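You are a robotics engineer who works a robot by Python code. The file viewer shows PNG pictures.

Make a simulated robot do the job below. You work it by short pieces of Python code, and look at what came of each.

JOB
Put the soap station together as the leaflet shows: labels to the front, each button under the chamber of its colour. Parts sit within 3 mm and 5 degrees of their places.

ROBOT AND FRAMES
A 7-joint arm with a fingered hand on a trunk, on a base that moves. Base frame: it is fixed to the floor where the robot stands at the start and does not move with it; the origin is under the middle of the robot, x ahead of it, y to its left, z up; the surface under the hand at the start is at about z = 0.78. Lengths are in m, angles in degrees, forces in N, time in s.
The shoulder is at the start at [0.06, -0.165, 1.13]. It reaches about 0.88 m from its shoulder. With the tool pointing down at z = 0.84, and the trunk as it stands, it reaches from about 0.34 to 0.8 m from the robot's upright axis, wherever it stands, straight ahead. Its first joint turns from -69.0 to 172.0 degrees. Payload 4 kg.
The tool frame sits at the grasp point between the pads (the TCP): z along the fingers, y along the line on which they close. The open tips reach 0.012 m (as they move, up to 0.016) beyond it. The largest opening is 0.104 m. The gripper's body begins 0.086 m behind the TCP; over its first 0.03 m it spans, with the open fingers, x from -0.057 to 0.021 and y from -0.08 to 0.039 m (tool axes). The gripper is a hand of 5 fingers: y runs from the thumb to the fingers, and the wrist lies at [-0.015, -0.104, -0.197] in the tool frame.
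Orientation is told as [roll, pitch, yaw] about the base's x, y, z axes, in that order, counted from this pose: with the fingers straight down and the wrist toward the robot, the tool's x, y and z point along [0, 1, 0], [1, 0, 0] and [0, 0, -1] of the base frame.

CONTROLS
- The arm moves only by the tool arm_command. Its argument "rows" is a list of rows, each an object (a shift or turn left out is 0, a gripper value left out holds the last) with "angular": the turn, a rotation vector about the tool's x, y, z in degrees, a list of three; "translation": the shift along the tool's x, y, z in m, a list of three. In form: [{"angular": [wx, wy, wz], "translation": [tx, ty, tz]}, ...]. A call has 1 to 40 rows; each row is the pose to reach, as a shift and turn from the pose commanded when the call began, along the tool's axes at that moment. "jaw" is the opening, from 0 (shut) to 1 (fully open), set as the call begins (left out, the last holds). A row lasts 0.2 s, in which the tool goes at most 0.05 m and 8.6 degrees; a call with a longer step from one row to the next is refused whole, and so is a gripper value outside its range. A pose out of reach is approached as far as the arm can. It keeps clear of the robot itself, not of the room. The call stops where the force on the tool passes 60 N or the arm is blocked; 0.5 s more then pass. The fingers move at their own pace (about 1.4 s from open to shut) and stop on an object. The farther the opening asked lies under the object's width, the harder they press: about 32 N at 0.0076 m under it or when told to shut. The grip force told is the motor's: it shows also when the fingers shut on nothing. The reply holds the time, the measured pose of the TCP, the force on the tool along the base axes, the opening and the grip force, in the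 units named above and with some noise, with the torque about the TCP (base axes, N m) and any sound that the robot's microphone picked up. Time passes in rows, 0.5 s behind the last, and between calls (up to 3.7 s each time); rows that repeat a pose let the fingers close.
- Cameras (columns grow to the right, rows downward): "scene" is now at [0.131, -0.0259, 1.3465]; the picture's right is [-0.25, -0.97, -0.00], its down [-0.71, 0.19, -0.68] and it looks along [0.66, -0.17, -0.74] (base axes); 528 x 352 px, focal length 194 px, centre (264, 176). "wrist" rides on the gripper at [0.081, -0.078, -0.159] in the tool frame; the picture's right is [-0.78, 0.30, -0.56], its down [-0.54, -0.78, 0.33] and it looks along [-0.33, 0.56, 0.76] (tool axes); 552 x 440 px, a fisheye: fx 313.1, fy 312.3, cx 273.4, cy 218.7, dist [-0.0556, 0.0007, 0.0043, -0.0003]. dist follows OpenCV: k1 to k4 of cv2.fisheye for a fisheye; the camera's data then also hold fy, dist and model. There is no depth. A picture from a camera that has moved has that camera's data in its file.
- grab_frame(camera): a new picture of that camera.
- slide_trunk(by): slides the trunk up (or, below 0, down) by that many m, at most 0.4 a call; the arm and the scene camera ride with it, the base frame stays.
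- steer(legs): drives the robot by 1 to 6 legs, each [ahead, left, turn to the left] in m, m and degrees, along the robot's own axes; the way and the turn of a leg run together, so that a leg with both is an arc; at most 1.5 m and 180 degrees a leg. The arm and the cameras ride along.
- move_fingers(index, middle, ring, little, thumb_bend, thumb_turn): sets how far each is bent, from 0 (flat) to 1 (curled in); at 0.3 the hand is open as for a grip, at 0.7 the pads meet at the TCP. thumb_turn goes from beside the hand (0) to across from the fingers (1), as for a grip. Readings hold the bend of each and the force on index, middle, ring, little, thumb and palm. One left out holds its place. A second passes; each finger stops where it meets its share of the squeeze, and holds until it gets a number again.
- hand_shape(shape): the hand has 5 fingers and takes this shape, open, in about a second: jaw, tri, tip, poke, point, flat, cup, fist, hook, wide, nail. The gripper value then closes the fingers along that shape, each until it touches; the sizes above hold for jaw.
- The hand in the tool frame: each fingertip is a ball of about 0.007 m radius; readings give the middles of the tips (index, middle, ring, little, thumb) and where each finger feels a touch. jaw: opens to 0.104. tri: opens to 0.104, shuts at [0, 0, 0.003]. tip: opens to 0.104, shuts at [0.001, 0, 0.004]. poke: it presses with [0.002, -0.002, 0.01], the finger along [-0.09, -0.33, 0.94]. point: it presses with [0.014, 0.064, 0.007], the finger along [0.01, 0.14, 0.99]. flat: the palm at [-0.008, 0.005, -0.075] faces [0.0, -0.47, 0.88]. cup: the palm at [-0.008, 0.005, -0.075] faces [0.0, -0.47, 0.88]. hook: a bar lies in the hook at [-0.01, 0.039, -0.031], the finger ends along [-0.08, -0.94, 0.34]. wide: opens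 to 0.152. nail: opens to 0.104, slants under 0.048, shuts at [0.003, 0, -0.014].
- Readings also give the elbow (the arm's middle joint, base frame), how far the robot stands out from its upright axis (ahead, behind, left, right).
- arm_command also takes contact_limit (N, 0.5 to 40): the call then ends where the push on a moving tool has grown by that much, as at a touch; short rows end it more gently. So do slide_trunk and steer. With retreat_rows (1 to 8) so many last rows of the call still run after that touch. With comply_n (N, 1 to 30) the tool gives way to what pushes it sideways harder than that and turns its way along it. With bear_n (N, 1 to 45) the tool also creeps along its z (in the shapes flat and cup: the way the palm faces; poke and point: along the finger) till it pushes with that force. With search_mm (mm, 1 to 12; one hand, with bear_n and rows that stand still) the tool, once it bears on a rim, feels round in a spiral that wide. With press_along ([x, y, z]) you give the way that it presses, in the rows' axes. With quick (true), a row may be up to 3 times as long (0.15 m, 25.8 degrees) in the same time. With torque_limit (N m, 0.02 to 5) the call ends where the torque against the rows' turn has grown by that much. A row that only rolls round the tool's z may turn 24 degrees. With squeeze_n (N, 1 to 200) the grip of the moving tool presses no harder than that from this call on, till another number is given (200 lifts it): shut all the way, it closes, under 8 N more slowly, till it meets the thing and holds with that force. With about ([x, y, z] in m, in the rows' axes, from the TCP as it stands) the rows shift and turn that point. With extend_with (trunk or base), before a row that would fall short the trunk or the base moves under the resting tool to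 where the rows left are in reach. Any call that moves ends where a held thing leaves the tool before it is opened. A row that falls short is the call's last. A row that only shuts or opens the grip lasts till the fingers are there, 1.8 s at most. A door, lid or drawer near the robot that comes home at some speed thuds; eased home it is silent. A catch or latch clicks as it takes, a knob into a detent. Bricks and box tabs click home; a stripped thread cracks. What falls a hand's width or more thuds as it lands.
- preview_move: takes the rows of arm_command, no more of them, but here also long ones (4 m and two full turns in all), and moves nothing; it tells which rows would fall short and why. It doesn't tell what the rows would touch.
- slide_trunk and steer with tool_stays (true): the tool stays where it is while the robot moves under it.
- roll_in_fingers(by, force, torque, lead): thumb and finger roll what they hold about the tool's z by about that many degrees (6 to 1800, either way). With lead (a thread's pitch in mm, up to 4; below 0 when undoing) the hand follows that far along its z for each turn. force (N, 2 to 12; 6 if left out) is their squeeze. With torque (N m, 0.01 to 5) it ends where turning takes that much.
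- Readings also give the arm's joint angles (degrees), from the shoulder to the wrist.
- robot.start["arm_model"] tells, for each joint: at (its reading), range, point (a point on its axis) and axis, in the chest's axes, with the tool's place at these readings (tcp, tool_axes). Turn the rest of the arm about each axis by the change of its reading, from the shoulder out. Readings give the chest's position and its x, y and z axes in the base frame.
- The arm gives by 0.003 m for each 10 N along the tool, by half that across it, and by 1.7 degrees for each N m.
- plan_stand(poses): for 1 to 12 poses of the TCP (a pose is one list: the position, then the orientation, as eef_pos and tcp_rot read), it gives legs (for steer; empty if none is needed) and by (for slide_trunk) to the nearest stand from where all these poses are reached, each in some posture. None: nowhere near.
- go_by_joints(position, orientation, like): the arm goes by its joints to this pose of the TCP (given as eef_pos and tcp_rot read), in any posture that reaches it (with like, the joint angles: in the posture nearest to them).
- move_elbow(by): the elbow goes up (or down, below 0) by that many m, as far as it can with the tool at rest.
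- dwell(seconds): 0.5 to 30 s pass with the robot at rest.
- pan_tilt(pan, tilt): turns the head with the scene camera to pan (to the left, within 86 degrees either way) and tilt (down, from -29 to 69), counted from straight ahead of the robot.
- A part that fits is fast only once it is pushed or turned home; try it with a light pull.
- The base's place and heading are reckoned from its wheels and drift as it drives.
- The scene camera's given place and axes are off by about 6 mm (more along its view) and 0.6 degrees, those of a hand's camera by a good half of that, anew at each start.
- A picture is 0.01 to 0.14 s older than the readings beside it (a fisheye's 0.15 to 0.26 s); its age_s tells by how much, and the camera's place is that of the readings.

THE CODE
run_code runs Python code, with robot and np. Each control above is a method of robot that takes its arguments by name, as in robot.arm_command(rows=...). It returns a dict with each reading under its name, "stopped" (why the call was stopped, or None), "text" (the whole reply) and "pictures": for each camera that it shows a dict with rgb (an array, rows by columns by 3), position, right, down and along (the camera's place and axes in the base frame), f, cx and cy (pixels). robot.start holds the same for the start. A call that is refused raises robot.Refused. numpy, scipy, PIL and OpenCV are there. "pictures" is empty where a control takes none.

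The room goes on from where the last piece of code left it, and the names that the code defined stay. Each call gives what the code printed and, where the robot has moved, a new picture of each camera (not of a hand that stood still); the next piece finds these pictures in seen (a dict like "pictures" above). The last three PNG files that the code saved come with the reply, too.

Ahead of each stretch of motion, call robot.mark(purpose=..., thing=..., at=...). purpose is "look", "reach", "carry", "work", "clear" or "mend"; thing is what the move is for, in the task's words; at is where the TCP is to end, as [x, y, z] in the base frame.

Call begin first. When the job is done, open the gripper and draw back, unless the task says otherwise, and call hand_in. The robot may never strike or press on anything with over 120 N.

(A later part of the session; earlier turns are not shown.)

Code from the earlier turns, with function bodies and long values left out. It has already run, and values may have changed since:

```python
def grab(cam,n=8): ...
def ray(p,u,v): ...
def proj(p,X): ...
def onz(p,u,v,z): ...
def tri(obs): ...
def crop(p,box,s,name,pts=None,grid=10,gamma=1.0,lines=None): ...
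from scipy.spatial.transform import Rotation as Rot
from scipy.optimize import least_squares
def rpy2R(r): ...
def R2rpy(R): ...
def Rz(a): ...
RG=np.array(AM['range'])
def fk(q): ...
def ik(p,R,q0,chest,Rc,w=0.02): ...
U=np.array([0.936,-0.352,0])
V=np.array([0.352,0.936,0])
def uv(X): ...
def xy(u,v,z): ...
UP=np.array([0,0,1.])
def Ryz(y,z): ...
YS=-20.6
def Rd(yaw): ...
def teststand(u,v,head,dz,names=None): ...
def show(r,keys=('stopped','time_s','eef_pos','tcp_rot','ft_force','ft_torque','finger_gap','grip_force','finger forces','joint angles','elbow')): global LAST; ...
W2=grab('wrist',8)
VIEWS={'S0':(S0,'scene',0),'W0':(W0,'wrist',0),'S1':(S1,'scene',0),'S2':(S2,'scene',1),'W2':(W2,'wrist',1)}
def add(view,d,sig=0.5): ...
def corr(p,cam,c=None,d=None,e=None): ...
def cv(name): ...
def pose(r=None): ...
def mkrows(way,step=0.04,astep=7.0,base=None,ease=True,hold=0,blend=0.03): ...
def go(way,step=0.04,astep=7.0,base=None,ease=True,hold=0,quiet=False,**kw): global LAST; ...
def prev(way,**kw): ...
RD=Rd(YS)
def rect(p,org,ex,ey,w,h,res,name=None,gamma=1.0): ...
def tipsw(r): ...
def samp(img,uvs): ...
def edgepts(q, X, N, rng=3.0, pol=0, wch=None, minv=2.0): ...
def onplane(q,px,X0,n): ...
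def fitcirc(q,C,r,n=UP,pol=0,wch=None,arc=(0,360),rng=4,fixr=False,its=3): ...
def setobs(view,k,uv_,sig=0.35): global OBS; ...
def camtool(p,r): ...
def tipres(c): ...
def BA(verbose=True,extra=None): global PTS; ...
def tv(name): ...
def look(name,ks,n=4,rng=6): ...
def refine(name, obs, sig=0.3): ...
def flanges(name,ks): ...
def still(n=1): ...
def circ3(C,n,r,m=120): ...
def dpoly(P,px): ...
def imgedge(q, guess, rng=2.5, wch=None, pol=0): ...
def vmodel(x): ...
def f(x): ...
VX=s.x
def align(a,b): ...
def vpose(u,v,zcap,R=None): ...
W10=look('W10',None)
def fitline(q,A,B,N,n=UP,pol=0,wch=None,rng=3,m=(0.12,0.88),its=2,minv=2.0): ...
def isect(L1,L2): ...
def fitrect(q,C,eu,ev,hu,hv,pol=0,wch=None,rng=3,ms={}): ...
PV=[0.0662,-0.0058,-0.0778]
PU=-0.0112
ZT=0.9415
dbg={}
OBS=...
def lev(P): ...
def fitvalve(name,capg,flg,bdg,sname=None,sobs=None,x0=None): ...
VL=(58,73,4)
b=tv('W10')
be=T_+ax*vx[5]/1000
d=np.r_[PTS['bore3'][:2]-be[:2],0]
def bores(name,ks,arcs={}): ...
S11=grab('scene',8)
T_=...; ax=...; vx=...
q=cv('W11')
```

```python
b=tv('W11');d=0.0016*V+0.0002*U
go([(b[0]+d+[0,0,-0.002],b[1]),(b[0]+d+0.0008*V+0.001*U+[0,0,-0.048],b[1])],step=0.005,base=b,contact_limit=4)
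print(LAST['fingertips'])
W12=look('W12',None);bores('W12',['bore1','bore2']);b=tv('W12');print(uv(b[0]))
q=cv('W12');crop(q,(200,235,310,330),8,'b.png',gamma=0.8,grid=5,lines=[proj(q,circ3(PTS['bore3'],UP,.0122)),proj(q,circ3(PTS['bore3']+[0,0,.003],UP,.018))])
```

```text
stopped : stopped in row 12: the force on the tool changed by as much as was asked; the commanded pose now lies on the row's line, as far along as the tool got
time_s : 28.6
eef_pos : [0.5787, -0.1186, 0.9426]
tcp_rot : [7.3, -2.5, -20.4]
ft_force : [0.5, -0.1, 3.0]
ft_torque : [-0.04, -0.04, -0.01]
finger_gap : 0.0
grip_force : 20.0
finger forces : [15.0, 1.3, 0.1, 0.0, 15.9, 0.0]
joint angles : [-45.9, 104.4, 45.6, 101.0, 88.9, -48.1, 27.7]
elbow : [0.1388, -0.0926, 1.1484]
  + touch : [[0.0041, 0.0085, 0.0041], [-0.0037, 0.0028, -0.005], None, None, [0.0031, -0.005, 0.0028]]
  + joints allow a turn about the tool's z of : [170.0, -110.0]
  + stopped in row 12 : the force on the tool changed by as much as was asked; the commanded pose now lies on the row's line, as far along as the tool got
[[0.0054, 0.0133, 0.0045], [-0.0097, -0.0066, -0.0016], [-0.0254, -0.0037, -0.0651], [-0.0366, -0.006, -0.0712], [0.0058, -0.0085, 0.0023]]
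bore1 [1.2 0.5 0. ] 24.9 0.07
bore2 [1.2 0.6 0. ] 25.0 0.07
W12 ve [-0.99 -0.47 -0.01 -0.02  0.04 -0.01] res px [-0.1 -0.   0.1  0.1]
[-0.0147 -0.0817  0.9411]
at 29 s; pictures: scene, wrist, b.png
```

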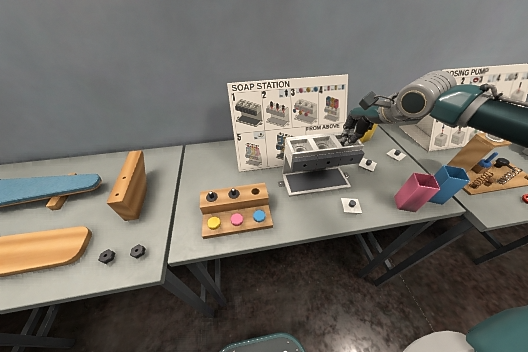

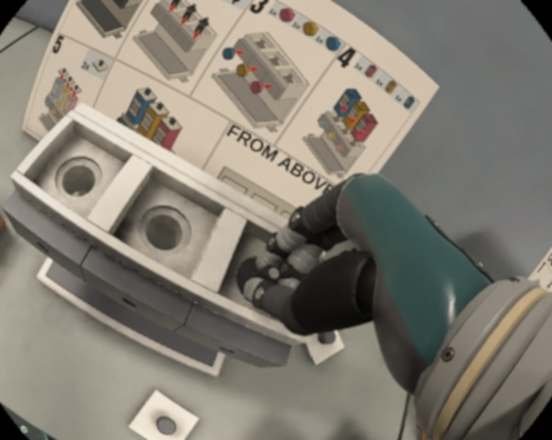

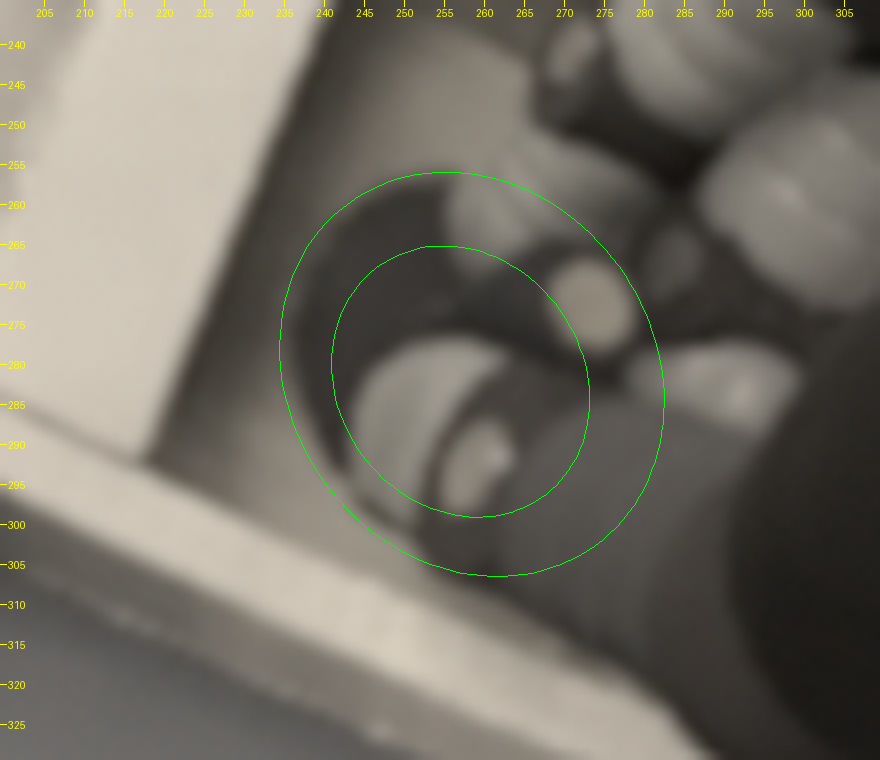

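```python
robot.mark(purpose='work',thing='first valve, press home',at=b[0].tolist())
r=robot.arm_command(rows=still(4),bear_n=12,press_along=(b[1].T@(-UP)).tolist());show(r);print(r['text'])
W13=look('W13',None);bores('W13',['bore1','bore2']);b=tv('W13');print(uv(b[0]))
q=cv('W13');crop(q,(200,235,310,330),8,'b.png',gamma=0.8,grid=5,lines=[proj(q,circ3(PTS['bore3']+[0,0,.003],UP,.018))],pts=[proj(q,PTS['bore3']+[0,0,.0235])])
```

```text
stopped : None
time_s : 29.9
eef_pos : [0.575, -0.1144, 0.9397]
tcp_rot : [7.3, -2.6, -20.3]
ft_force : [-6.5, 8.2, 11.6]
ft_torque : [0.03, 0.01, 0.13]
finger_gap : 0.0
grip_force : 20.3
finger forces : [22.6, 17.8, 0.1, 0.0, 21.9, 0.0]
joint angles : [-46.1, 104.2, 45.4, 101.3, 88.9, -47.5, 27.6]
elbow : [0.1383, -0.0971, 1.1472]
  + mean force : [-6.16, 5.63, 8.55]
  + touch : [[0.0074, 0.0058, 0.0011], [-0.0068, 0.0038, -0.0029], None, None, [-0.0011, -0.0011, 0.0027]]
  + joints allow a turn about the tool's z of : [170.0, -100.0]
time_s: 29.9
eef_pos: [0.575, -0.1144, 0.9397]
tcp_rot: [7.3, -2.6, -20.3]
ft_force: [-6.5, 8.2, 11.6]
mean force: [-6.16, 5.63, 8.55]
ft_torque: [0.03, 0.01, 0.13]
finger_gap: 0.0
grip_force: 20.3
shape: tri
bend: [0.71, 0.73, 1.0, 1.0, 0.7, 1.0]
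finger forces: [22.6, 17.8, 0.1, 0.0, 21.9, 0.0]
fingertips: [[0.0094, 0.0027, 0.003], [-0.01, -0.0028, 0.0005], [-0.0254, -0.0037, -0.0651], [-0.0366, -0.006, -0.0712], [0.0016, -0.0046, 0.0017]]
touch: [[0.0074, 0.0058, 0.0011], [-0.0068, 0.0038, -0.0029], -, -, [-0.0011, -0.0011, 0.0027]]
joint angles: [-46.1, 104.2, 45.4, 101.3, 88.9, -47.5, 27.6]
elbow: [0.1383, -0.0971, 1.1472]
joints allow a turn about the tool's z of: [170.0, -100.0]
trunk travel left (down, up): [-0.584, 0.326]
robot x, y, heading: [0.1775, 0.4136, -20.4]
stands out: [0.598, 0.24, 0.24, 0.563]
chest position: [0.177, 0.4119, 1.0889]
chest axes: [[0.9367, -0.3501, 0.0013], [0.3501, 0.9367, 0.0022], [-0.002, -0.0016, 1.0]]
head pan, tilt: [-9.9, 47.0]
bore1 [1. 1. 0.] 25.0 0.04
bore2 [0.9 0.9 0. ] 25.0 0.07
W13 ve [-0.62 -0.74 -0.27 -0.04  0.04 -0.01] res px [-0.   0.1  0.1  0. ]
[-0.019  -0.0805  0.9401]
at 30 s; pictures: scene, wrist, b.png
```

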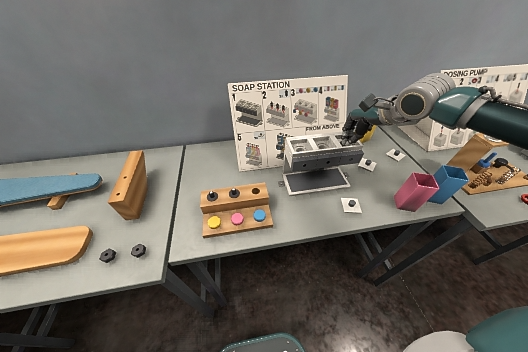

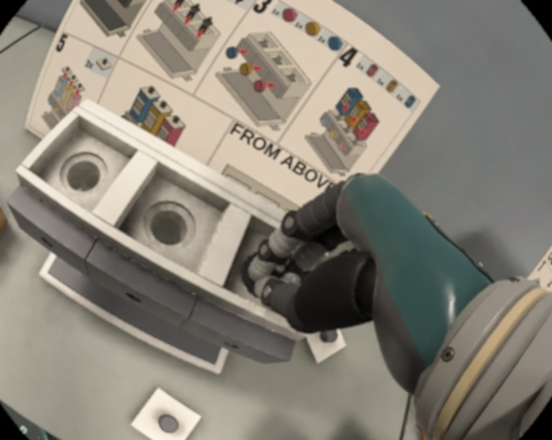

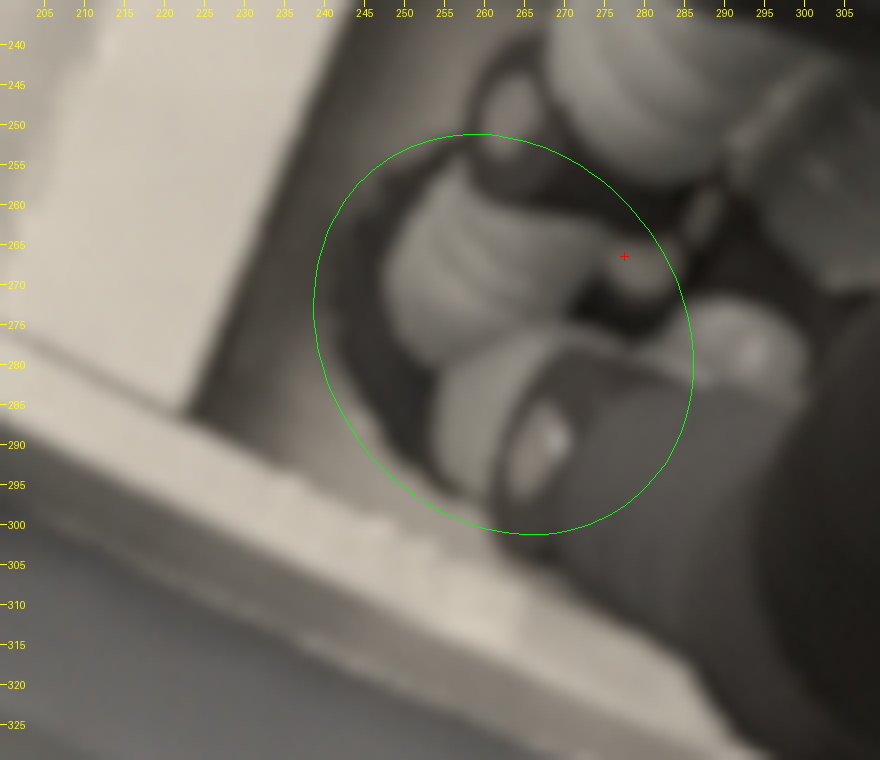

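```python
robot.mark(purpose='clear',thing='first valve',at=xy(-0.03,-0.075,1.0).tolist())
p,R=b
rows=mkrows([(p+0.002*U+[0,0,.003],R)],base=b,ease=False)+mkrows([(p+0.004*U+[0,0,.004],R)],base=b,ease=False,hold=1)
rows+=mkrows([(p+0.004*U+[0,0,.012],R)],base=b,ease=False)+mkrows([(p+0.004*U+[0,0,.03],R)],base=b,ease=False)+mkrows([(p+0.002*U+[0,0,.055],R)],base=b,ease=False)+mkrows([(p+0.0*U+[0,0,.07],R)],base=b,ease=False)
r=robot.arm_command(rows=rows,jaw=0.19);show(r);print(r['fingertips'])
W14=look('W14',None);bores('W14',['bore1','bore2']);b=tv('W14');print(uv(b[0]))
q=cv('W14');crop(q,(180,235,290,340),8,'b.png',gamma=0.8,grid=5,lines=[proj(q,circ3(PTS['bore3']+[0,0,.003],UP,.017))],pts=[proj(q,PTS['bore3']+[0,0,.0235])])
```

```text
stopped : None
time_s : 32.1
eef_pos : [0.5768, -0.1191, 1.0042]
tcp_rot : [7.2, -2.2, -20.5]
ft_force : [0.2, 0.2, -1.0]
ft_torque : [0.01, -0.02, 0.02]
finger_gap : 0.0199
grip_force : 0.0
finger forces : [0.1, 0.0, 0.0, 0.1, 0.1, 0.0]
joint angles : [-39.3, 106.3, 47.2, 98.7, 94.4, -55.6, 25.2]
elbow : [0.139, -0.0912, 1.1645]
  + joints allow a turn about the tool's z of : [150.0, -120.0]
[[0.0092, 0.0164, 0.0038], [-0.0093, 0.0173, 0.0035], [-0.025, -0.0063, -0.0546], [-0.0356, -0.0073, -0.0616], [-0.0001, -0.0183, 0.0031]]
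bore1 [0.9 2.  0. ] 25.0 0.09
bore2 [0.8 1.6 0. ] 24.8 0.09
W14 ve [-0.4  -1.31 -0.46 -0.08  0.04 -0.03] res px [ 0.2  0.1 -0.  -0. ]
[-0.0158 -0.0837  1.0024]
at 32 s; pictures: scene, wrist, b.png
```

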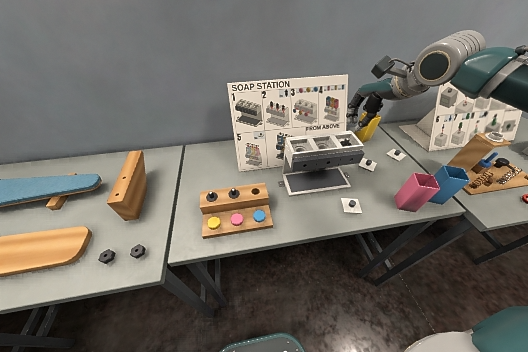

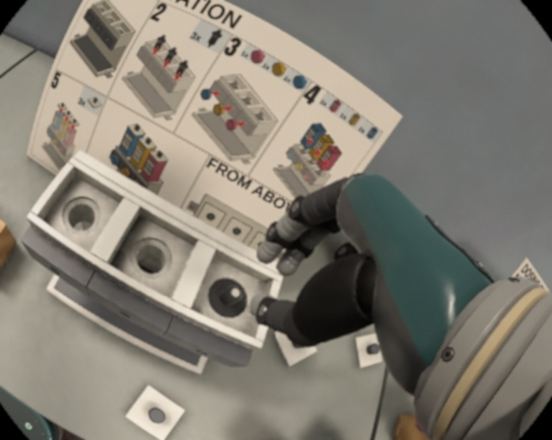

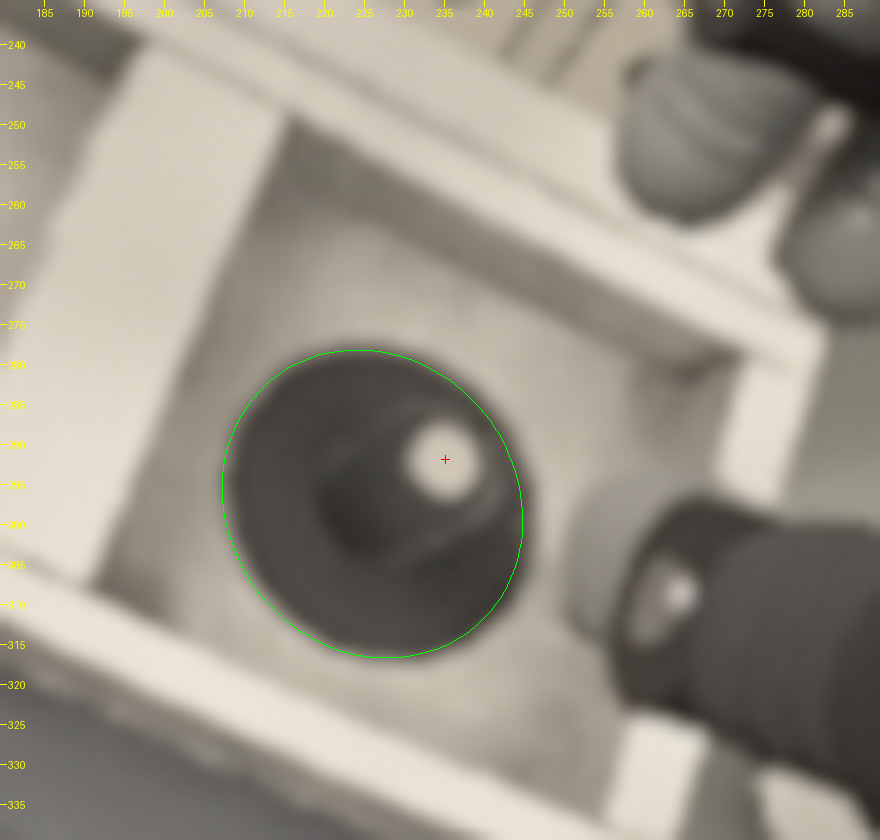

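```python
def chest(r=None):
    r=r or LAST; return np.array(r['chest position']),np.array(r['chest axes']).T
ch,Rc=chest();qn=np.array(LAST['joint angles'])
print(uv(ch+Rc@fk(qn)[0]),uv(LAST['eef_pos']))
def jpath(q0,q1):
    for t in np.linspace(0,1,9):
        p,R,P=fk(q0+(q1-q0)*t);print('  ',np.round(uv(ch+Rc@p),3),np.round(R2rpy(Rc@R)),'elb',np.round(uv(ch+Rc@P[3]),2))
for tg in [xy(-0.09,0.22,0.99),xy(-0.08,0.27,0.93)]:
  for like in ([54,40,-64,114,44,-71,37],[70,55,-85,114,60,-60,20],[35,30,-55,114,30,-90,50]):
    q1,e,P=ik(tg,RD,np.array(like,float),ch,Rc,w=0.05);print(uv(tg),q1.round(),round(e,1));jpath(qn,q1)
```

```text
[-0.0148 -0.0784  1.004 ] [-0.0151 -0.0827  1.0042]
[-0.09  0.22  0.99] [  76.   35.  -54.  124.   55. -111.   69.] 0.1
   [-0.015 -0.078  1.004] [  7.  -2. -21.] elb [-0.43 -0.21  1.16]
   [-0.059 -0.127  0.981] [  9.   2. -30.] elb [-0.47 -0.23  1.13]
   [-0.091 -0.136  0.946] [ 12.   7. -36.] elb [-0.49 -0.23  1.08]
   [-0.103 -0.109  0.912] [ 16.  11. -39.] elb [-0.49 -0.22  1.03]
   [-0.1   -0.053  0.892] [ 18.  15. -37.] elb [-0.46 -0.21  0.99]
   [-0.088  0.018  0.894] [ 19.  16. -33.] elb [-0.41 -0.19  0.96]
   [-0.08   0.094  0.915] [ 16.  14. -28.] elb [-0.34 -0.15  0.95]
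   [-0.08   0.163  0.949] [  9.   9. -24.] elb [-0.28 -0.12  0.98]
   [-0.09  0.22  0.99] [  0.  -0. -21.] elb [-0.23 -0.07  1.03]
[-0.09  0.22  0.99] [ 93.  42. -73. 124.  65. -98.  77.] 0.1
   [-0.015 -0.078  1.004] [  7.  -2. -21.] elb [-0.43 -0.21  1.16]
   [-0.055 -0.122  0.986] [ 10.   1. -31.] elb [-0.47 -0.22  1.14]
   [-0.082 -0.125  0.955] [ 15.   5. -37.] elb [-0.49 -0.23  1.09]
   [-0.089 -0.091  0.926] [ 20.  10. -38.] elb [-0.48 -0.23  1.05]
   [-0.083 -0.028  0.912] [ 24.  13. -36.] elb [-0.45 -0.21  1.01]
   [-0.075  0.047  0.918] [ 24.  14. -31.] elb [-0.4  -0.2   0.99]
   [-0.074  0.122  0.937] [ 20.  13. -26.] elb [-0.34 -0.17  1.  ]
   [-0.08   0.183  0.963] [ 12.   8. -23.] elb [-0.28 -0.14  1.04]
   [-0.09  0.22  0.99] [  0.   0. -21.] elb [-0.25 -0.1   1.1 ]
[-0.09  0.22  0.99] [  75.   35.  -53.  124.   55. -112.   68.] 0.1
   [-0.015 -0.078  1.004] [  7.  -2. -21.] elb [-0.43 -0.21  1.16]
   [-0.06  -0.127  0.981] [  9.   2. -30.] elb [-0.47 -0.23  1.13]
   [-0.091 -0.137  0.945] [ 12.   7. -36.] elb [-0.49 -0.23  1.08]
   [-0.104 -0.11   0.911] [ 16.  11. -39.] elb [-0.49 -0.22  1.03]
   [-0.1   -0.054  0.891] [ 18.  15. -37.] elb [-0.46 -0.21  0.98]
   [-0.089  0.017  0.892] [ 18.  16. -33.] elb [-0.41 -0.19  0.96]
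   [-0.08   0.093  0.913] [ 15.  14. -28.] elb [-0.34 -0.15  0.95]
   [-0.08   0.162  0.948] [  9.   9. -24.] elb [-0.28 -0.11  0.98]
   [-0.09  0.22  0.99] [  0.  -0. -21.] elb [-0.23 -0.07  1.02]
[-0.08  0.27  0.93] [  68.   27.  -59.  121.   43. -110.   70.] 0.1
   [-0.015 -0.078  1.004] [  7.  -2. -21.] elb [-0.43 -0.21  1.16]
   [-0.062 -0.137  0.966] [  9.   3. -31.] elb [-0.48 -0.23  1.12]
   [-0.096 -0.149  0.915] [ 11.   8. -39.] elb [-0.5  -0.23  1.07]
   [-0.108 -0.117  0.867] [ 14.  14. -41.] elb [-0.49 -0.22  1.01]
   [-0.102 -0.053  0.836] [ 16.  18. -40.] elb [-0.46 -0.2   0.96]
   [-0.087  0.03   0.83 ] [ 16.  19. -35.] elb [-0.41 -0.17  0.93]
   [-0.074  0.118  0.849] [ 14.  17. -30.] elb [-0.34 -0.13  0.92]
   [-0.071  0.201  0.885] [  8.  10. -25.] elb [-0.28 -0.08  0.94]
   [-0.08  0.27  0.93] [  0.  -0. -21.] elb [-0.22 -0.03  0.98]
[-0.08  0.27  0.93] [ 84.  33. -75. 121.  54. -98.  81.] 0.1
   [-0.015 -0.078  1.004] [  7.  -2. -21.] elb [-0.43 -0.21  1.16]
   [-0.058 -0.131  0.971] [ 10.   2. -32.] elb [-0.47 -0.23  1.13]
   [-0.086 -0.136  0.924] [ 15.   8. -39.] elb [-0.49 -0.23  1.08]
   [-0.093 -0.097  0.881] [ 19.  13. -41.] elb [-0.48 -0.22  1.02]
   [-0.085 -0.026  0.856] [ 22.  17. -39.] elb [-0.45 -0.21  0.98]
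   [-0.072  0.062  0.856] [ 22.  19. -34.] elb [-0.39 -0.18  0.96]
   [-0.067  0.149  0.874] [ 19.  16. -29.] elb [-0.32 -0.15  0.96]
   [-0.072  0.221  0.901] [ 11.  10. -24.] elb [-0.26 -0.1   1.  ]
   [-0.08  0.27  0.93] [  0.   0. -21.] elb [-0.22 -0.06  1.06]
[-0.08  0.27  0.93] [  65.   25.  -55.  121.   41. -112.   68.] 0.1
   [-0.015 -0.078  1.004] [  7.  -2. -21.] elb [-0.43 -0.21  1.16]
   [-0.062 -0.138  0.965] [  8.   3. -31.] elb [-0.48 -0.23  1.12]
   [-0.098 -0.152  0.913] [ 11.   8. -38.] elb [-0.5  -0.23  1.07]
   [-0.111 -0.122  0.863] [ 13.  14. -41.] elb [-0.49 -0.22  1.01]
   [-0.106 -0.059  0.83 ] [ 15.  18. -40.] elb [-0.46 -0.2   0.96]
   [-0.09   0.024  0.824] [ 15.  19. -35.] elb [-0.41 -0.17  0.92]
   [-0.075  0.113  0.843] [ 13.  17. -30.] elb [-0.34 -0.13  0.91]
   [-0.071  0.197  0.882] [  7.  10. -25.] elb [-0.28 -0.08  0.92]
   [-0.08  0.27  0.93] [  0.  -0. -21.] elb [-0.22 -0.02  0.97]
at 32 s; pictures: none, as the robot has not moved
```

```python
def teststand2(dz,poses,seed):
    c=ch.copy();c[2]=1.13+dz;q0=np.array(seed,float)
    for k,(p,R) in poses.items():
        q,e,P=ik(p,R,q0,c,Rc)
        print(f'{k:9s}',np.round(q),round(e,1),'elb',np.round(uv(P[3]),2),'wr',np.round(uv(P[5]),2))
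ps={'v1':(xy(-.072,.342,.851),RD),'v1up':(xy(-.072,.33,.95),RD),'mid':(xy(-.06,.17,1.03),RD),'p1up':(xy(-.011,.064,1.03),RD),'p1':(xy(-.011,.064,.94),RD),'b1':(xy(-.143,.34,.81),RD),'b3':(xy(-.142,.213,.81),RD),'b3y':(xy(-.142,.213,.81),Rd(YS+45)),'b1y':(xy(-.142,.34,.81),Rd(YS+45)),'b1y90':(xy(-.142,.34,.81),Rd(YS+90)),
'i1':(xy(-.11,.064,.909),Ryz(-V,U)),'i3':(xy(-.11,-.08,.909),Ryz(-V,U)),'i1b':(xy(-.11,.064,.909),Ryz(V,U)),'i3b':(xy(-.11,-.08,.909),Ryz(V,U)),'i1e':(xy(-.11,.064,.909),Ryz(V-UP,U)),'i3e':(xy(-.11,-.08,.909),Ryz(V-UP,U))}
for dz in(0.0,0.08): print(dz);teststand2(dz,ps,[60,45,-60,115,50,-80,45])
ch0=ch.copy();ch=ch+[0,0,0.10]
for tg,like in [(xy(-0.12,0.12,1.08),[75,60,-60,120,65,-85,45]),(xy(-0.10,0.2,1.04),[85,50,-70,120,65,-85,55])]:
    q1,e,P=ik(tg,RD,np.array(like,float),ch,Rc,w=0.05);print(uv(tg),q1.round(),round(e,1));jpath(qn,q1)
ch=ch0
```

```text
0.0
v1        [  58.   18.  -71.  111.   26. -100.   74.] 0.0 elb [-0.23  0.02  0.96] wr [-0.18  0.33  1.05]
v1up      [  70.   18.  -65.  114.   39. -108.   74.] 0.0 elb [-0.2   0.02  1.02] wr [-0.18  0.31  1.15]
mid       [  75.   43.  -53.  120.   57. -103.   61.] 0.0 elb [-0.26 -0.11  1.08] wr [-0.16  0.15  1.23]
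p1up      [ 73.  55. -50. 110.  61. -92.  44.] 0.0 elb [-0.31 -0.16  1.08] wr [-0.12  0.05  1.23]
p1        [ 62.  58. -54. 112.  54. -81.  47.] 0.0 elb [-0.33 -0.17  1.05] wr [-0.12  0.05  1.14]
b1        [  50.   19.  -75.  121.   18. -104.   80.] 0.0 elb [-0.26  0.02  0.92] wr [-0.25  0.32  1.01]
b3        [ 45.  43. -67. 132.  22. -93.  74.] 0.0 elb [-0.32 -0.11  0.95] wr [-0.25  0.2   1.01]
b3y       [ 49.  55. -67. 127.  50. -59.  25.] 0.0 elb [-0.35 -0.16  1.  ] wr [-0.21  0.13  1.01]
b1y       [ 53.  32. -73. 121.  39. -71.  37.] 0.0 elb [-0.27 -0.05  0.95] wr [-0.21  0.26  1.01]
b1y90     [ 52.  31. -65. 107.  75. -68. -25.] 0.0 elb [-0.27 -0.05  0.95] wr [-0.13  0.24  1.01]
i1        [ -0.  37. -42. 130. -63. -91. 169.] 0.1 elb [-0.5  -0.08  0.85] wr [-0.31  0.17  0.89]
i3        [ -9. -20.  32. 128.  -5. -19.  83.] 0.1 elb [-0.55  0.22  0.81] wr [-0.31  0.02  0.89]
i1b       [  40.   88.  -85.  128. -101.  -35.   72.] 0.1 elb [-0.49 -0.23  1.11] wr [-0.31 -0.04  0.92]
i3b       [  14.   99.  -63.  109. -124.  -52.  106.] 0.0 elb [-0.51 -0.23  1.17] wr [-0.31 -0.18  0.92]
i1e       [ 44.  90. -77. 139. -12. -25. -43.] 0.0 elb [-0.49 -0.23  1.12] wr [-0.31  0.    0.99]
i3e       [  78.  105. -108.  122.   -9.    7.  -47.] 0.1 elb [-0.58 -0.22  1.14] wr [-0.31 -0.14  0.99]
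0.08
v1        [ 50.  19. -74. 106.  18. -91.  74.] 0.0 elb [-0.26  0.02  1.  ] wr [-0.18  0.33  1.05]
v1up      [  60.   20.  -69.  113.   29. -101.   74.] 0.0 elb [-0.23  0.01  1.05] wr [-0.18  0.31  1.15]
mid       [ 65.  46. -57. 123.  48. -96.  62.] 0.0 elb [-0.28 -0.12  1.11] wr [-0.16  0.15  1.23]
p1up      [ 63.  58. -53. 112.  55. -82.  46.] 0.0 elb [-0.33 -0.17  1.13] wr [-0.12  0.05  1.23]
p1        [ 54.  58. -58. 111.  46. -72.  49.] 0.0 elb [-0.35 -0.17  1.1 ] wr [-0.12  0.05  1.14]
b1        [ 41.  20. -78. 113.   8. -94.  80.] 0.0 elb [-0.29  0.01  0.97] wr [-0.25  0.32  1.01]
b3        [ 36.  42. -71. 124.  12. -83.  74.] 0.0 elb [-0.35 -0.1   1.  ] wr [-0.25  0.2   1.01]
b3y       [ 42.  53. -73. 119.  40. -50.  25.] 0.0 elb [-0.36 -0.15  1.05] wr [-0.21  0.13  1.01]
b1y       [ 45.  32. -77. 113.  30. -62.  36.] 0.0 elb [-0.3  -0.05  1.  ] wr [-0.21  0.26  1.01]
b1y90     [ 47.  30. -70. 100.  72. -60. -32.] 0.0 elb [-0.29 -0.04  1.01] wr [-0.13  0.24  1.01]
i1        [-23.  -7.  -6. 118. -90. -40. 169.] 6.2 elb [-0.63  0.15  0.89] wr [-0.31  0.17  0.9 ]
i3        [-12. -20.  33. 116.  -2.  -4.  83.] 0.3 elb [-0.56  0.22  0.89] wr [-0.31  0.02  0.89]
i1b       [  48.   79. -104.  116. -104.  -45.   71.] 0.0 elb [-0.45 -0.22  1.15] wr [-0.31 -0.04  0.92]
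i3b       [  38.   88.  -93.   99. -127.  -55.  103.] 0.0 elb [-0.49 -0.23  1.18] wr [-0.31 -0.18  0.92]
i1e       [ 40.  82. -86. 130. -39. -27. -24.] 0.0 elb [-0.47 -0.22  1.16] wr [-0.31  0.    0.99]
i3e       [  21.   96.  -69.  114. -109.  -20.   51.] 0.1 elb [-0.51 -0.23  1.23] wr [-0.31 -0.14  0.99]
[-0.12  0.12  1.08] [ 79.  60. -58. 133.  66. -97.  65.] 0.0
   [-0.015 -0.078  1.104] [  7.  -2. -21.] elb [-0.43 -0.21  1.26]
   [-0.053 -0.108  1.094] [  8.   0. -27.] elb [-0.47 -0.22  1.25]
   [-0.082 -0.114  1.075] [  9.   3. -32.] elb [-0.49 -0.23  1.22]
   [-0.1   -0.097  1.056] [ 12.   6. -34.] elb [-0.49 -0.23  1.19]
   [-0.108 -0.061  1.042] [ 13.   8. -33.] elb [-0.48 -0.23  1.15]
   [-0.109 -0.014  1.038] [ 14.   9. -31.] elb [-0.45 -0.22  1.13]
   [-0.11   0.037  1.045] [ 12.   8. -27.] elb [-0.41 -0.21  1.12]
   [-0.113  0.084  1.06 ] [  7.   5. -24.] elb [-0.37 -0.19  1.13]
   [-0.12  0.12  1.08] [  0.   0. -21.] elb [-0.33 -0.18  1.16]
[-0.1   0.2   1.04] [ 84.  46. -73. 129.  58. -96.  76.] 0.0
   [-0.015 -0.078  1.104] [  7.  -2. -21.] elb [-0.43 -0.21  1.26]
   [-0.056 -0.119  1.079] [  9.   1. -30.] elb [-0.47 -0.22  1.24]
   [-0.085 -0.124  1.044] [ 12.   6. -36.] elb [-0.49 -0.23  1.2 ]
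   [-0.098 -0.094  1.011] [ 16.  10. -38.] elb [-0.49 -0.23  1.15]
   [-0.097 -0.039  0.99 ] [ 18.  13. -36.] elb [-0.46 -0.22  1.12]
   [-0.091  0.031  0.986] [ 18.  14. -33.] elb [-0.42 -0.2   1.09]
   [-0.089  0.101  0.997] [ 15.  12. -28.] elb [-0.36 -0.18  1.09]
   [-0.093  0.16   1.017] [  9.   7. -24.] elb [-0.31 -0.15  1.12]
   [-0.1   0.2   1.04] [  0.   0. -21.] elb [-0.26 -0.12  1.17]
at 32 s; pictures: none, as the robot has not moved
```

```python
robot.mark(purpose='reach',thing='second valve',at=xy(-0.072,0.277,0.851).tolist())
r=robot.slide_trunk(by=0.10);show(r,('stopped','eef_pos'))
r=robot.go_by_joints(position=xy(-0.12,0.12,1.08).tolist(),orientation=[0,0,YS],like=[79,60,-58,133,66,-97,65]);show(r)
r=robot.hand_shape(shape='tip');show(r,('fingertips','finger_gap','bend','eef_pos','tcp_rot'))
W15=look('W15',None);S15=grab('scene',6);VIEWS['S15']=(S15,'scene',1)
prev([(xy(-0.08,0.26,0.94),RD),(xy(-0.072,0.277,0.89),RD),(xy(-0.072,0.277,0.85),RD)])
```

```text
stopped : None
eef_pos : [0.5763, -0.1204, 1.1028]
stopped : None
time_s : 38.3
eef_pos : [0.5504, 0.1064, 1.0799]
tcp_rot : [0.1, 0.2, -20.6]
ft_force : [-0.5, 0.3, 0.0]
ft_torque : [-0.02, 0.0, -0.01]
finger_gap : 0.0195
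grip_force : 0.1
finger forces : [0.0, 0.0, 0.0, 0.0, 0.0, 0.0]
joint angles : [-57.8, 117.7, 78.8, 130.8, 78.0, -80.0, 70.0]
elbow : [0.2148, -0.0864, 1.2492]
fingertips : [[0.0005, 0.0582, 0.0035], [-0.0095, -0.0043, -0.0442], [-0.025, -0.0063, -0.0546], [-0.0356, -0.0073, -0.0616], [0.0007, -0.0588, 0.002]]
finger_gap : 0.0978
bend : [0.31, 0.91, 0.95, 0.96, 0.34, 0.98]
eef_pos : [0.5503, 0.1061, 1.0799]
tcp_rot : [0.2, 0.2, -20.6]
would fall short: row 6, 7, 8, 9 (row 6: joint 1, 2 at its end (1 is at the shoulder); short by 0.025 m and 0.0 degrees; another posture of the arm reaches the last pose; with extend_with the robot looks for a place from which the rows are in reach)
fingertips at the last pose, as now bent (base frame): [[0.705, 0.219, 0.848], [0.643, 0.231, 0.897], [0.635, 0.217, 0.905], [0.63, 0.207, 0.912], [0.595, 0.259, 0.848]]
at 41 s; pictures: scene, wrist
```

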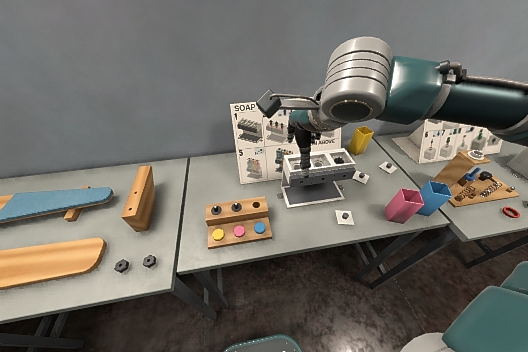

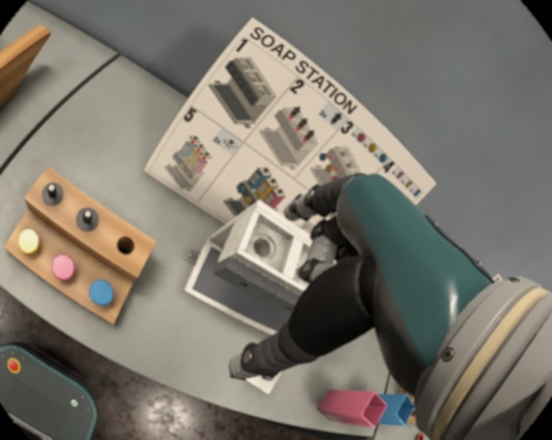

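```python
def best(p,R,c,Rc,seed,lo2=95):
    pl=Rc.T@(np.array(p)-c);Rl=Rc.T@R;lo=RG[:,0].copy();lo[1]=lo2;hi=RG[:,1]
    def f(q):
        a,b,_=fk(q);m=np.minimum(q-lo,hi-q)
        return np.r_[(a-pl)*3000,Rot.from_matrix(b@Rl.T).as_rotvec()*600,0.05*np.maximum(30-m,0),0.002*(q-seed)]
    s=least_squares(f,np.clip(seed,lo+.1,hi-.1),bounds=(lo,hi));e=f(s.x);P=fk(s.x)[2]@Rc.T+c
    return s.x,np.linalg.norm(e[:6])/3,np.minimum(s.x-lo,hi-s.x).min(),P
ps={'v1':(xy(-.072,.342,.851),Rd(YS+20)),'p1':(xy(-.011,.064,.94),Rd(YS)),'b1':(xy(-.143,.34,.81),RD),'b1y45':(xy(-.143,.34,.81),Rd(YS+45)),'b1y90':(xy(-.142,.34,.81),Rd(YS+90)),
'i1':(xy(-.11,.064,.909),Ryz(-V,U)),'i3':(xy(-.11,-.08,.909),Ryz(-V,U)),'i1b':(xy(-.11,.064,.909),Ryz(V,U)),'i3b':(xy(-.11,-.08,.909),Ryz(V,U)),'i1e':(xy(-.11,.064,.909),Ryz(V-UP,U)),'i3e':(xy(-.11,-.08,.909),Ryz(V-UP,U)),'i3c':(xy(-.11,-.08,.909),Ryz(-UP,U))}
for (u,v,h,dz) in [(-0.58,0.27,0,-0.08),(-0.58,0.45,0,0.0),(-0.60,0.45,0,-0.06),(-0.60,0.36,20,-0.03)]:
    print((u,v,h,dz));c=xy(u,v,1.13+dz)
    for k,(p,R) in ps.items():
        q,e,m,P=best(p,R,c,Rz(YS+h),np.array([-20,125,20,120,60,-50,30.]))
        print(f' {k:6s}',np.round(q),round(e,1),'margin',round(m),'elb',np.round(uv(P[3]),2))
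```

```text
(-0.58, 0.27, 0, -0.08)
 v1     [-66. 147.  63. 119.  60. -47.  81.] 45.1 margin 0 elb [-0.25 -0.06  1.16]
 p1     [-43. 128.  44. 109.  83. -52.  57.] 0.0 margin 19 elb [-0.36 -0.15  1.2 ]
 b1     [-66. 147.  60. 131.  54. -58. 110.] 69.1 margin 0 elb [-0.25 -0.06  1.16]
 b1y45  [-66. 147.  56. 126.  54. -35.  69.] 28.2 margin 0 elb [-0.25 -0.06  1.16]
 b1y90  [-66. 147.  54. 115. 122. -23. -34.] 28.7 margin 0 elb [-0.25 -0.06  1.16]
 i1     [-66. 101.  50. 144.   3. -83. 172.] 128.5 margin 0 elb [-0.44 -0.22  1.07]
 i3     [-59. 114.  14. 137. 163. 106.  42.] 0.0 margin 1 elb [-0.39 -0.2   1.11]
 i1b    [-31. 121. -17. 135. -83. -57.  75.] 0.0 margin 9 elb [-0.42 -0.18  1.19]
 i3b    [ 100.  109. -121.  116.   18.   32.  -35.] 0.0 margin 14 elb [-0.61 -0.22  1.02]
 i1e    [-16. 121. -13. 143. -33. -29.   5.] 0.0 margin 1 elb [-0.45 -0.18  1.21]
 i3e    [  10.  121.  -47.  126.   69.   21. -105.] 0.0 margin 18 elb [-0.54 -0.19  1.21]
 i3c    [  6. 121. -34. 137.   9. -27. -73.] 0.0 margin 7 elb [-0.52 -0.19  1.22]
(-0.58, 0.45, 0, 0.0)
 v1     [-60. 139.  35. 120.  44. -34.  85.] 0.0 margin 6 elb [-0.28  0.07  1.25]
 p1     [-34. 121.  13.  96.  99. -29.  25.] 0.0 margin 26 elb [-0.4   0.    1.27]
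 b1     [-66. 143.  34. 133.  30. -58. 120.] 0.0 margin 0 elb [-0.26  0.09  1.23]
 b1y45  [-54. 147.  14. 125. 164.  16. -53.] 1.3 margin 0 elb [-0.28  0.11  1.28]
 b1y90  [-66. 134.  34. 109. 148. -28. -80.] 0.0 margin 0 elb [-0.29  0.05  1.22]
 i1     [-66. 124.   3. 127. 164. 103.  62.] 12.4 margin 0 elb [-0.34  0.01  1.19]
 i3     [-48. 106. -14. 109. 149.  81.  64.] 0.0 margin 11 elb [-0.44 -0.04  1.18]
 i1b    [ -43.  117.  -28.  103. -104.  -77.  101.] 0.0 margin 22 elb [-0.41 -0.02  1.23]
 i3b    [ -50.  107.  -21.   72. -116.  -86.  124.] 0.0 margin 12 elb [-0.44 -0.04  1.18]
 i1e    [ -20.  121.  -39.  116. -100.  -41.   62.] 0.0 margin 26 elb [-0.45 -0.01  1.28]
 i3e    [ -32.  121.  -42.   88. -113.  -61.   85.] 0.0 margin 26 elb [-0.42 -0.01  1.26]
 i3c    [-14. 121. -45. 106. -83. -25.  16.] 0.0 margin 26 elb [-0.47 -0.01  1.29]
(-0.6, 0.45, 0, -0.06)
 v1     [-54. 137.  40. 118.  64. -35.  68.] 0.0 margin 10 elb [-0.32  0.07  1.21]
 p1     [-34. 121.  22.  91. 105. -39.  19.] 0.0 margin 26 elb [-0.42  0.    1.21]
 b1     [-57. 139.  38. 133.  44. -56. 108.] 0.0 margin 8 elb [-0.31  0.08  1.2 ]
 b1y45  [-52. 131.  30. 125.  65. -19.  42.] 0.0 margin 14 elb [-0.35  0.04  1.2 ]
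 b1y90  [-62. 131.  41. 108. 142. -37. -70.] 0.0 margin 4 elb [-0.33  0.04  1.17]
 i1     [-57. 113.   9. 130. 162.  99.  46.] 0.0 margin 2 elb [-0.41 -0.02  1.13]
 i3     [-33. 115. -25. 114. 156.  77.  65.] 0.0 margin 8 elb [-0.45 -0.02  1.18]
 i1b    [ -28.  121.  -34.  106. -105.  -72.  108.] 0.0 margin 26 elb [-0.45 -0.01  1.21]
 i3b    [ -40.  116.  -32.   75. -110.  -88.  127.] 0.0 margin 21 elb [-0.44 -0.02  1.17]
 i1e    [  -2.  121.  -41.  117.   67.   29. -101.] 0.0 margin 26 elb [-0.52 -0.01  1.23]
 i3e    [ -15.  121.  -44.   90. -126.  -53.   98.] 0.0 margin 26 elb [-0.48 -0.01  1.23]
 i3c    [   2.  121.  -46.  106. -106.  -11.   37.] 0.0 margin 26 elb [-0.53 -0.01  1.23]
(-0.6, 0.36, 20, -0.03)
 v1     [-48. 127.  28. 126.  48. -44.  90.] 0.0 margin 18 elb [-0.24  0.04  1.23]
 p1     [  7. 121. -28. 109.  89. -32.  42.] 0.0 margin 26 elb [-0.39 -0.05  1.27]
 b1     [-58. 135.  30. 138.  39. -67. 127.] 0.0 margin 6 elb [-0.2   0.09  1.22]
 b1y45  [-47. 123.  17. 133.  31. -29.  81.] 0.0 margin 11 elb [-0.25  0.02  1.22]
 b1y90  [-50. 122.  20. 118. 136. -22. -59.] 0.0 margin 16 elb [-0.25  0.02  1.21]
 i1     [ 130.  147. -147.  141.  -32.  -59.  166.] 48.8 margin 0 elb [-0.61 -0.02  0.91]
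 i3     [ 129.  147. -138.  127.  -33.  -51.  172.] 17.3 margin 0 elb [-0.61 -0.03  0.91]
 i1b    [-20. 120. -64. 119. -94. -87.  89.] 0.0 margin 25 elb [-0.33 -0.04  1.24]
 i3b    [  64.  119. -116.   93. -135.  -66.  126.] 0.0 margin 24 elb [-0.51 -0.11  1.16]
 i1e    [ 34. 125. -87. 131. -92. -28.  49.] 0.0 margin 13 elb [-0.48 -0.08  1.25]
 i3e    [  12.  125.  -87.  106. -112.  -55.   77.] 0.0 margin 22 elb [-0.42 -0.05  1.28]
 i3c    [ 36. 130. -89. 122. -59. -16. -15.] 0.0 margin 17 elb [-0.51 -0.07  1.26]
at 41 s; pictures: none, as the robot has not moved
```

```python
ch,Rc=chest();qn=np.array(LAST['joint angles']);p0=np.array(LAST['eef_pos'])
def pathstats(q0,q1):
    Pp=np.array([ch+Rc@fk(q0+(q1-q0)*t)[0] for t in np.linspace(0,1,21)]);a,b_=Pp[0],Pp[-1]
    t=np.clip((Pp-a)@(b_-a)/max((b_-a)@(b_-a),1e-9),0,1);dev=np.linalg.norm(Pp-a-t[:,None]*(b_-a),axis=1).max()
    return min(a[2],b_[2])-Pp[:,2].min(),dev,Pp[:,2].min(),uv(Pp[Pp[:,2].argmin()])
for tg in [xy(-0.12,0.12,1.08),xy(-0.09,0.25,1.0),xy(-0.08,0.27,0.95),xy(-0.08,0.33,0.97),xy(-0.075,0.34,0.92)]:
    print(uv(tg), 'this branch', [np.round(x,1) for x in best(tg,RD,ch,Rc,qn)[:3]])
    for j1 in (60,80,100,120):
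        q1,e,P=ik(tg,RD,np.array([j1,45,-j1+5,122,55,-95,65.]),ch,Rc,w=np.array([.3,.01,.01,.01,.01,.01,.01]));s=pathstats(qn,q1)
        print('  ',q1.round(),round(e,1),'sink %.3f dev %.3f zmin %.3f'%s[:3],s[3],'elb',uv(P[3]).round(2))
```

```text
[-0.12  0.12  1.08] this branch [array([-37.6, 121.1,  55.3, 130.9,  81.7, -68.7,  71.3]), np.float64(0.0), np.float64(13.1)]
   [  66.   50.  -35.  131.   63. -112.   58.] 0.3 sink 0.037 dev 0.193 zmin 1.043 [-0.148  -0.0151  1.0432] elb [-0.3  -0.14  1.08]
   [  80.   58.  -53.  131.   69. -101.   63.] 0.0 sink 0.028 dev 0.175 zmin 1.052 [-0.1413  0.0035  1.0521] elb [-0.32 -0.17  1.14]
   [100.  63. -76. 131.  74. -90.  67.] 0.0 sink 0.023 dev 0.163 zmin 1.057 [-0.1348  0.0261  1.0568] elb [-0.34 -0.18  1.19]
   [120.  63. -99. 131.  78. -81.  69.] 0.0 sink 0.022 dev 0.154 zmin 1.058 [-0.1327  0.0346  1.058 ] elb [-0.36 -0.18  1.24]
[-0.09  0.25  1.  ] this branch [array([-57.3, 147. ,  61.6, 124.5,  68.3, -67.4,  96.9]), np.float64(0.0), np.float64(0.0)]
   [  63.   29.  -53.  124.   42. -112.   67.] 0.2 sink 0.055 dev 0.228 zmin 0.945 [-0.1151  0.034   0.9448] elb [-0.23 -0.04  1.03]
   [  80.   36.  -72.  124.   53. -100.   79.] 0.0 sink 0.033 dev 0.199 zmin 0.967 [-0.1039  0.0729  0.9668] elb [-0.23 -0.07  1.12]
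   [100.  38. -94. 124.  61. -86.  88.] 0.0 sink 0.013 dev 0.174 zmin 0.987 [-0.0997  0.0924  0.9869] elb [-0.24 -0.08  1.21]
   [ 120.   34. -115.  124.   67.  -70.   96.] 0.0 sink 0.002 dev 0.152 zmin 0.998 [-0.1017  0.2697  0.998 ] elb [-0.26 -0.06  1.3 ]
[-0.08  0.27  0.95] this branch [array([-66. , 147. ,  61.7, 123.2,  59.1, -65.3,  99.7]), np.float64(14.3), np.float64(0.0)]
   [  60.   28.  -60.  121.   35. -106.   69.] 0.0 sink 0.045 dev 0.242 zmin 0.905 [-0.0983  0.0772  0.9053] elb [-0.24 -0.03  1.01]
   [ 80.  34. -81. 121.  47. -93.  83.] 0.0 sink 0.019 dev 0.208 zmin 0.931 [-0.0941  0.0903  0.9306] elb [-0.22 -0.06  1.11]
   [ 100.   33. -103.  121.   55.  -80.   94.] 0.0 sink 0.000 dev 0.181 zmin 0.950 [-0.0871  0.2733  0.9498] elb [-0.22 -0.06  1.21]
   [ 120.   26. -125.  121.   62.  -62.  105.] 0.0 sink 0.002 dev 0.156 zmin 0.948 [-0.0997  0.3011  0.9476] elb [-0.23 -0.02  1.31]
[-0.08  0.33  0.97] this branch [array([-66. , 147. ,  66.5, 122.9,  61.5, -62. ,  98.9]), np.float64(49.7), np.float64(0.0)]
   [  62.   16.  -60.  116.   32. -112.   69.] 0.1 sink 0.078 dev 0.258 zmin 0.892 [-0.0964  0.0649  0.8922] elb [-0.22  0.04  1.01]
   [  80.   23.  -78.  116.   47. -100.   85.] 0.0 sink 0.044 dev 0.219 zmin 0.926 [-0.0907  0.0749  0.9262] elb [-0.2   0.    1.11]
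   [100.  23. -99. 116.  59. -84.  96.] 0.0 sink 0.011 dev 0.186 zmin 0.959 [-0.0836  0.1016  0.9592] elb [-0.2  -0.    1.21]
   [ 120.   16. -120.  116.   68.  -65.  106.] 0.0 sink 0.001 dev 0.157 zmin 0.968 [-0.1032  0.3577  0.9685] elb [-0.22  0.03  1.32]
[-0.075  0.34   0.92 ] this branch [array([-66. , 147. ,  58.2, 123. ,  54.6, -53.1, 103.9]), np.float64(71.1), np.float64(0.0)]
   [  60.   17.  -66.  113.   29. -105.   72.] 0.0 sink 0.061 dev 0.268 zmin 0.859 [-0.0947  0.07    0.8594] elb [-0.22  0.03  1.  ]
   [ 80.  22. -87. 113.  44. -93.  89.] 0.0 sink 0.026 dev 0.227 zmin 0.894 [-0.0788  0.136   0.8943] elb [-0.19  0.    1.1 ]
   [ 100.   19. -108.  113.   55.  -78.  102.] 0.0 sink 0.000 dev 0.192 zmin 0.920 [-0.075  0.34   0.92 ] elb [-0.19  0.02  1.21]
   [ 120.    9. -129.  113.   64.  -57.  115.] 0.0 sink 0.004 dev 0.161 zmin 0.916 [-0.1088  0.3787  0.9163] elb [-0.21  0.08  1.32]
at 41 s; pictures: none, as the robot has not moved
```

```python
tg=xy(-0.085,0.315,1.0)
q1,e,P=ik(tg,RD,np.array([108,27,-108,120,62,-76,97.]),ch,Rc,w=np.array([.3,.01,.01,.01,.01,.01,.01]));print(q1.round(),e,pathstats(qn,q1),best(tg,RD,ch,Rc,qn)[1])
robot.mark(purpose='reach',thing='second valve',at=xy(-0.0726,0.342,0.851).tolist())
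try:
    r=robot.go_by_joints(position=tg.tolist(),orientation=[0,0,YS],like=q1.round(1).tolist());show(r)
    prev([(xy(-0.0726,0.342,0.89),RD),(xy(-0.0726,0.342,0.85),RD)])
except robot.Refused as ex: print('refused',ex)
```

```text
[ 108.   25. -102.  118.   65.  -81.   96.] 0.00037814870803190033 (np.float64(0.009926038156756523), np.float64(0.17028641563638355), np.float64(0.9900478838488111), array([-0.0919,  0.0727,  0.99  ])) 33.05142018197852
stopped : None
time_s : 47.5
eef_pos : [0.6453, 0.2681, 1.0022]
tcp_rot : [7.2, 0.6, -17.6]
ft_force : [-0.3, -0.5, -0.6]
ft_torque : [0.0, -0.02, -0.01]
finger_gap : 0.0918
grip_force : 0.3
finger forces : [0.0, 0.0, 0.0, 0.0, 0.0, 0.0]
joint angles : [-67.5, 148.0, 76.7, 121.0, 68.4, -71.5, 94.5]
elbow : [0.3807, -0.0129, 1.2508]
every row is in reach
fingertips at the last pose, as now bent (base frame): [[0.728, 0.266, 0.843], [0.669, 0.287, 0.892], [0.66, 0.275, 0.902], [0.655, 0.266, 0.91], [0.621, 0.312, 0.843]]
at 48 s; pictures: scene, wrist
```

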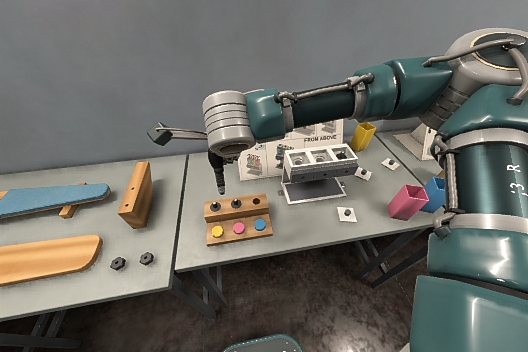

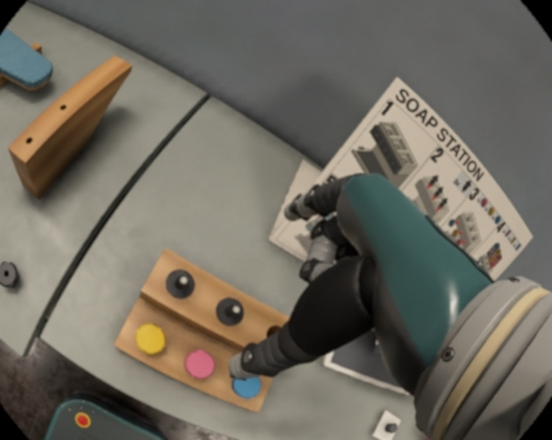

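```python
print(LAST['text'])
r=robot.dwell(seconds=0.5);print(r['text']);LAST=r
print(uv(r['eef_pos']))
print(robot.preview_move(rows=still(1))['text'])
print(robot.preview_move(rows=[{'translation':[0.15,0,0.15]}])['text'])
```

```text
time_s: 47.5
eef_pos: [0.6453, 0.2681, 1.0022]
tcp_rot: [7.2, 0.6, -17.6]
ft_force: [-0.3, -0.5, -0.6]
ft_torque: [0.0, -0.02, -0.01]
finger_gap: 0.0918
grip_force: 0.3
shape: tip
bend: [0.31, 0.93, 0.95, 0.96, 0.34, 0.97]
finger forces: [0.0, 0.0, 0.0, 0.0, 0.0, 0.0]
fingertips: [[0.001, 0.0581, 0.0016], [-0.009, -0.004, -0.0472], [-0.025, -0.0063, -0.0546], [-0.0356, -0.0073, -0.0616], [0.0, -0.0594, 0.0019]]
joint angles: [-67.5, 148.0, 76.7, 121.0, 68.4, -71.5, 94.5]
elbow: [0.3807, -0.0129, 1.2508]
trunk travel left (down, up): [-0.655, 0.255]
robot x, y, heading: [0.1776, 0.4136, -20.4]
stands out: [0.553, 0.24, 0.24, 0.4]
chest position: [0.181, 0.4099, 1.1399]
chest axes: [[0.9367, -0.3501, -0.0025], [0.3501, 0.9367, 0.0019], [0.0017, -0.0026, 1.0]]
head pan, tilt: [-9.9, 47.0]
time_s: 50.2
eef_pos: [0.6453, 0.2682, 1.0022]
tcp_rot: [7.2, 0.6, -17.6]
ft_force: [1.0, 0.1, -0.2]
mean force: [0.19, 0.06, 0.04]
ft_torque: [-0.01, -0.02, 0.0]
finger_gap: 0.0918
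grip_force: 0.0
shape: tip
bend: [0.31, 0.93, 0.95, 0.96, 0.34, 0.97]
finger forces: [0.1, 0.0, 0.1, 0.0, 0.0, 0.1]
fingertips: [[0.001, 0.0581, 0.0016], [-0.009, -0.004, -0.0472], [-0.025, -0.0063, -0.0546], [-0.0356, -0.0073, -0.0616], [0.0, -0.0594, 0.0019]]
joint angles: [-67.5, 148.0, 76.7, 121.0, 68.4, -71.5, 94.5]
elbow: [0.3807, -0.0129, 1.2508]
trunk travel left (down, up): [-0.655, 0.255]
robot x, y, heading: [0.1776, 0.4136, -20.4]
stands out: [0.553, 0.24, 0.24, 0.4]
chest position: [0.1811, 0.4099, 1.1399]
chest axes: [[0.9367, -0.3501, -0.0025], [0.3501, 0.9367, 0.0019], [0.0017, -0.0026, 1.0]]
head pan, tilt: [-9.9, 47.0]
[-0.0873  0.3039  1.0022]
every row is in reach
fingertips at the last pose, as now bent (base frame): [[0.706, 0.258, 0.998], [0.644, 0.271, 1.047], [0.636, 0.257, 1.055], [0.631, 0.247, 1.062], [0.596, 0.299, 0.999]]
every row is in reach
fingertips at the last pose, as now bent (base frame): [[0.759, 0.399, 0.848], [0.697, 0.411, 0.897], [0.689, 0.397, 0.905], [0.684, 0.387, 0.912], [0.649, 0.439, 0.849]]
at 51 s; pictures: scene, wrist
```

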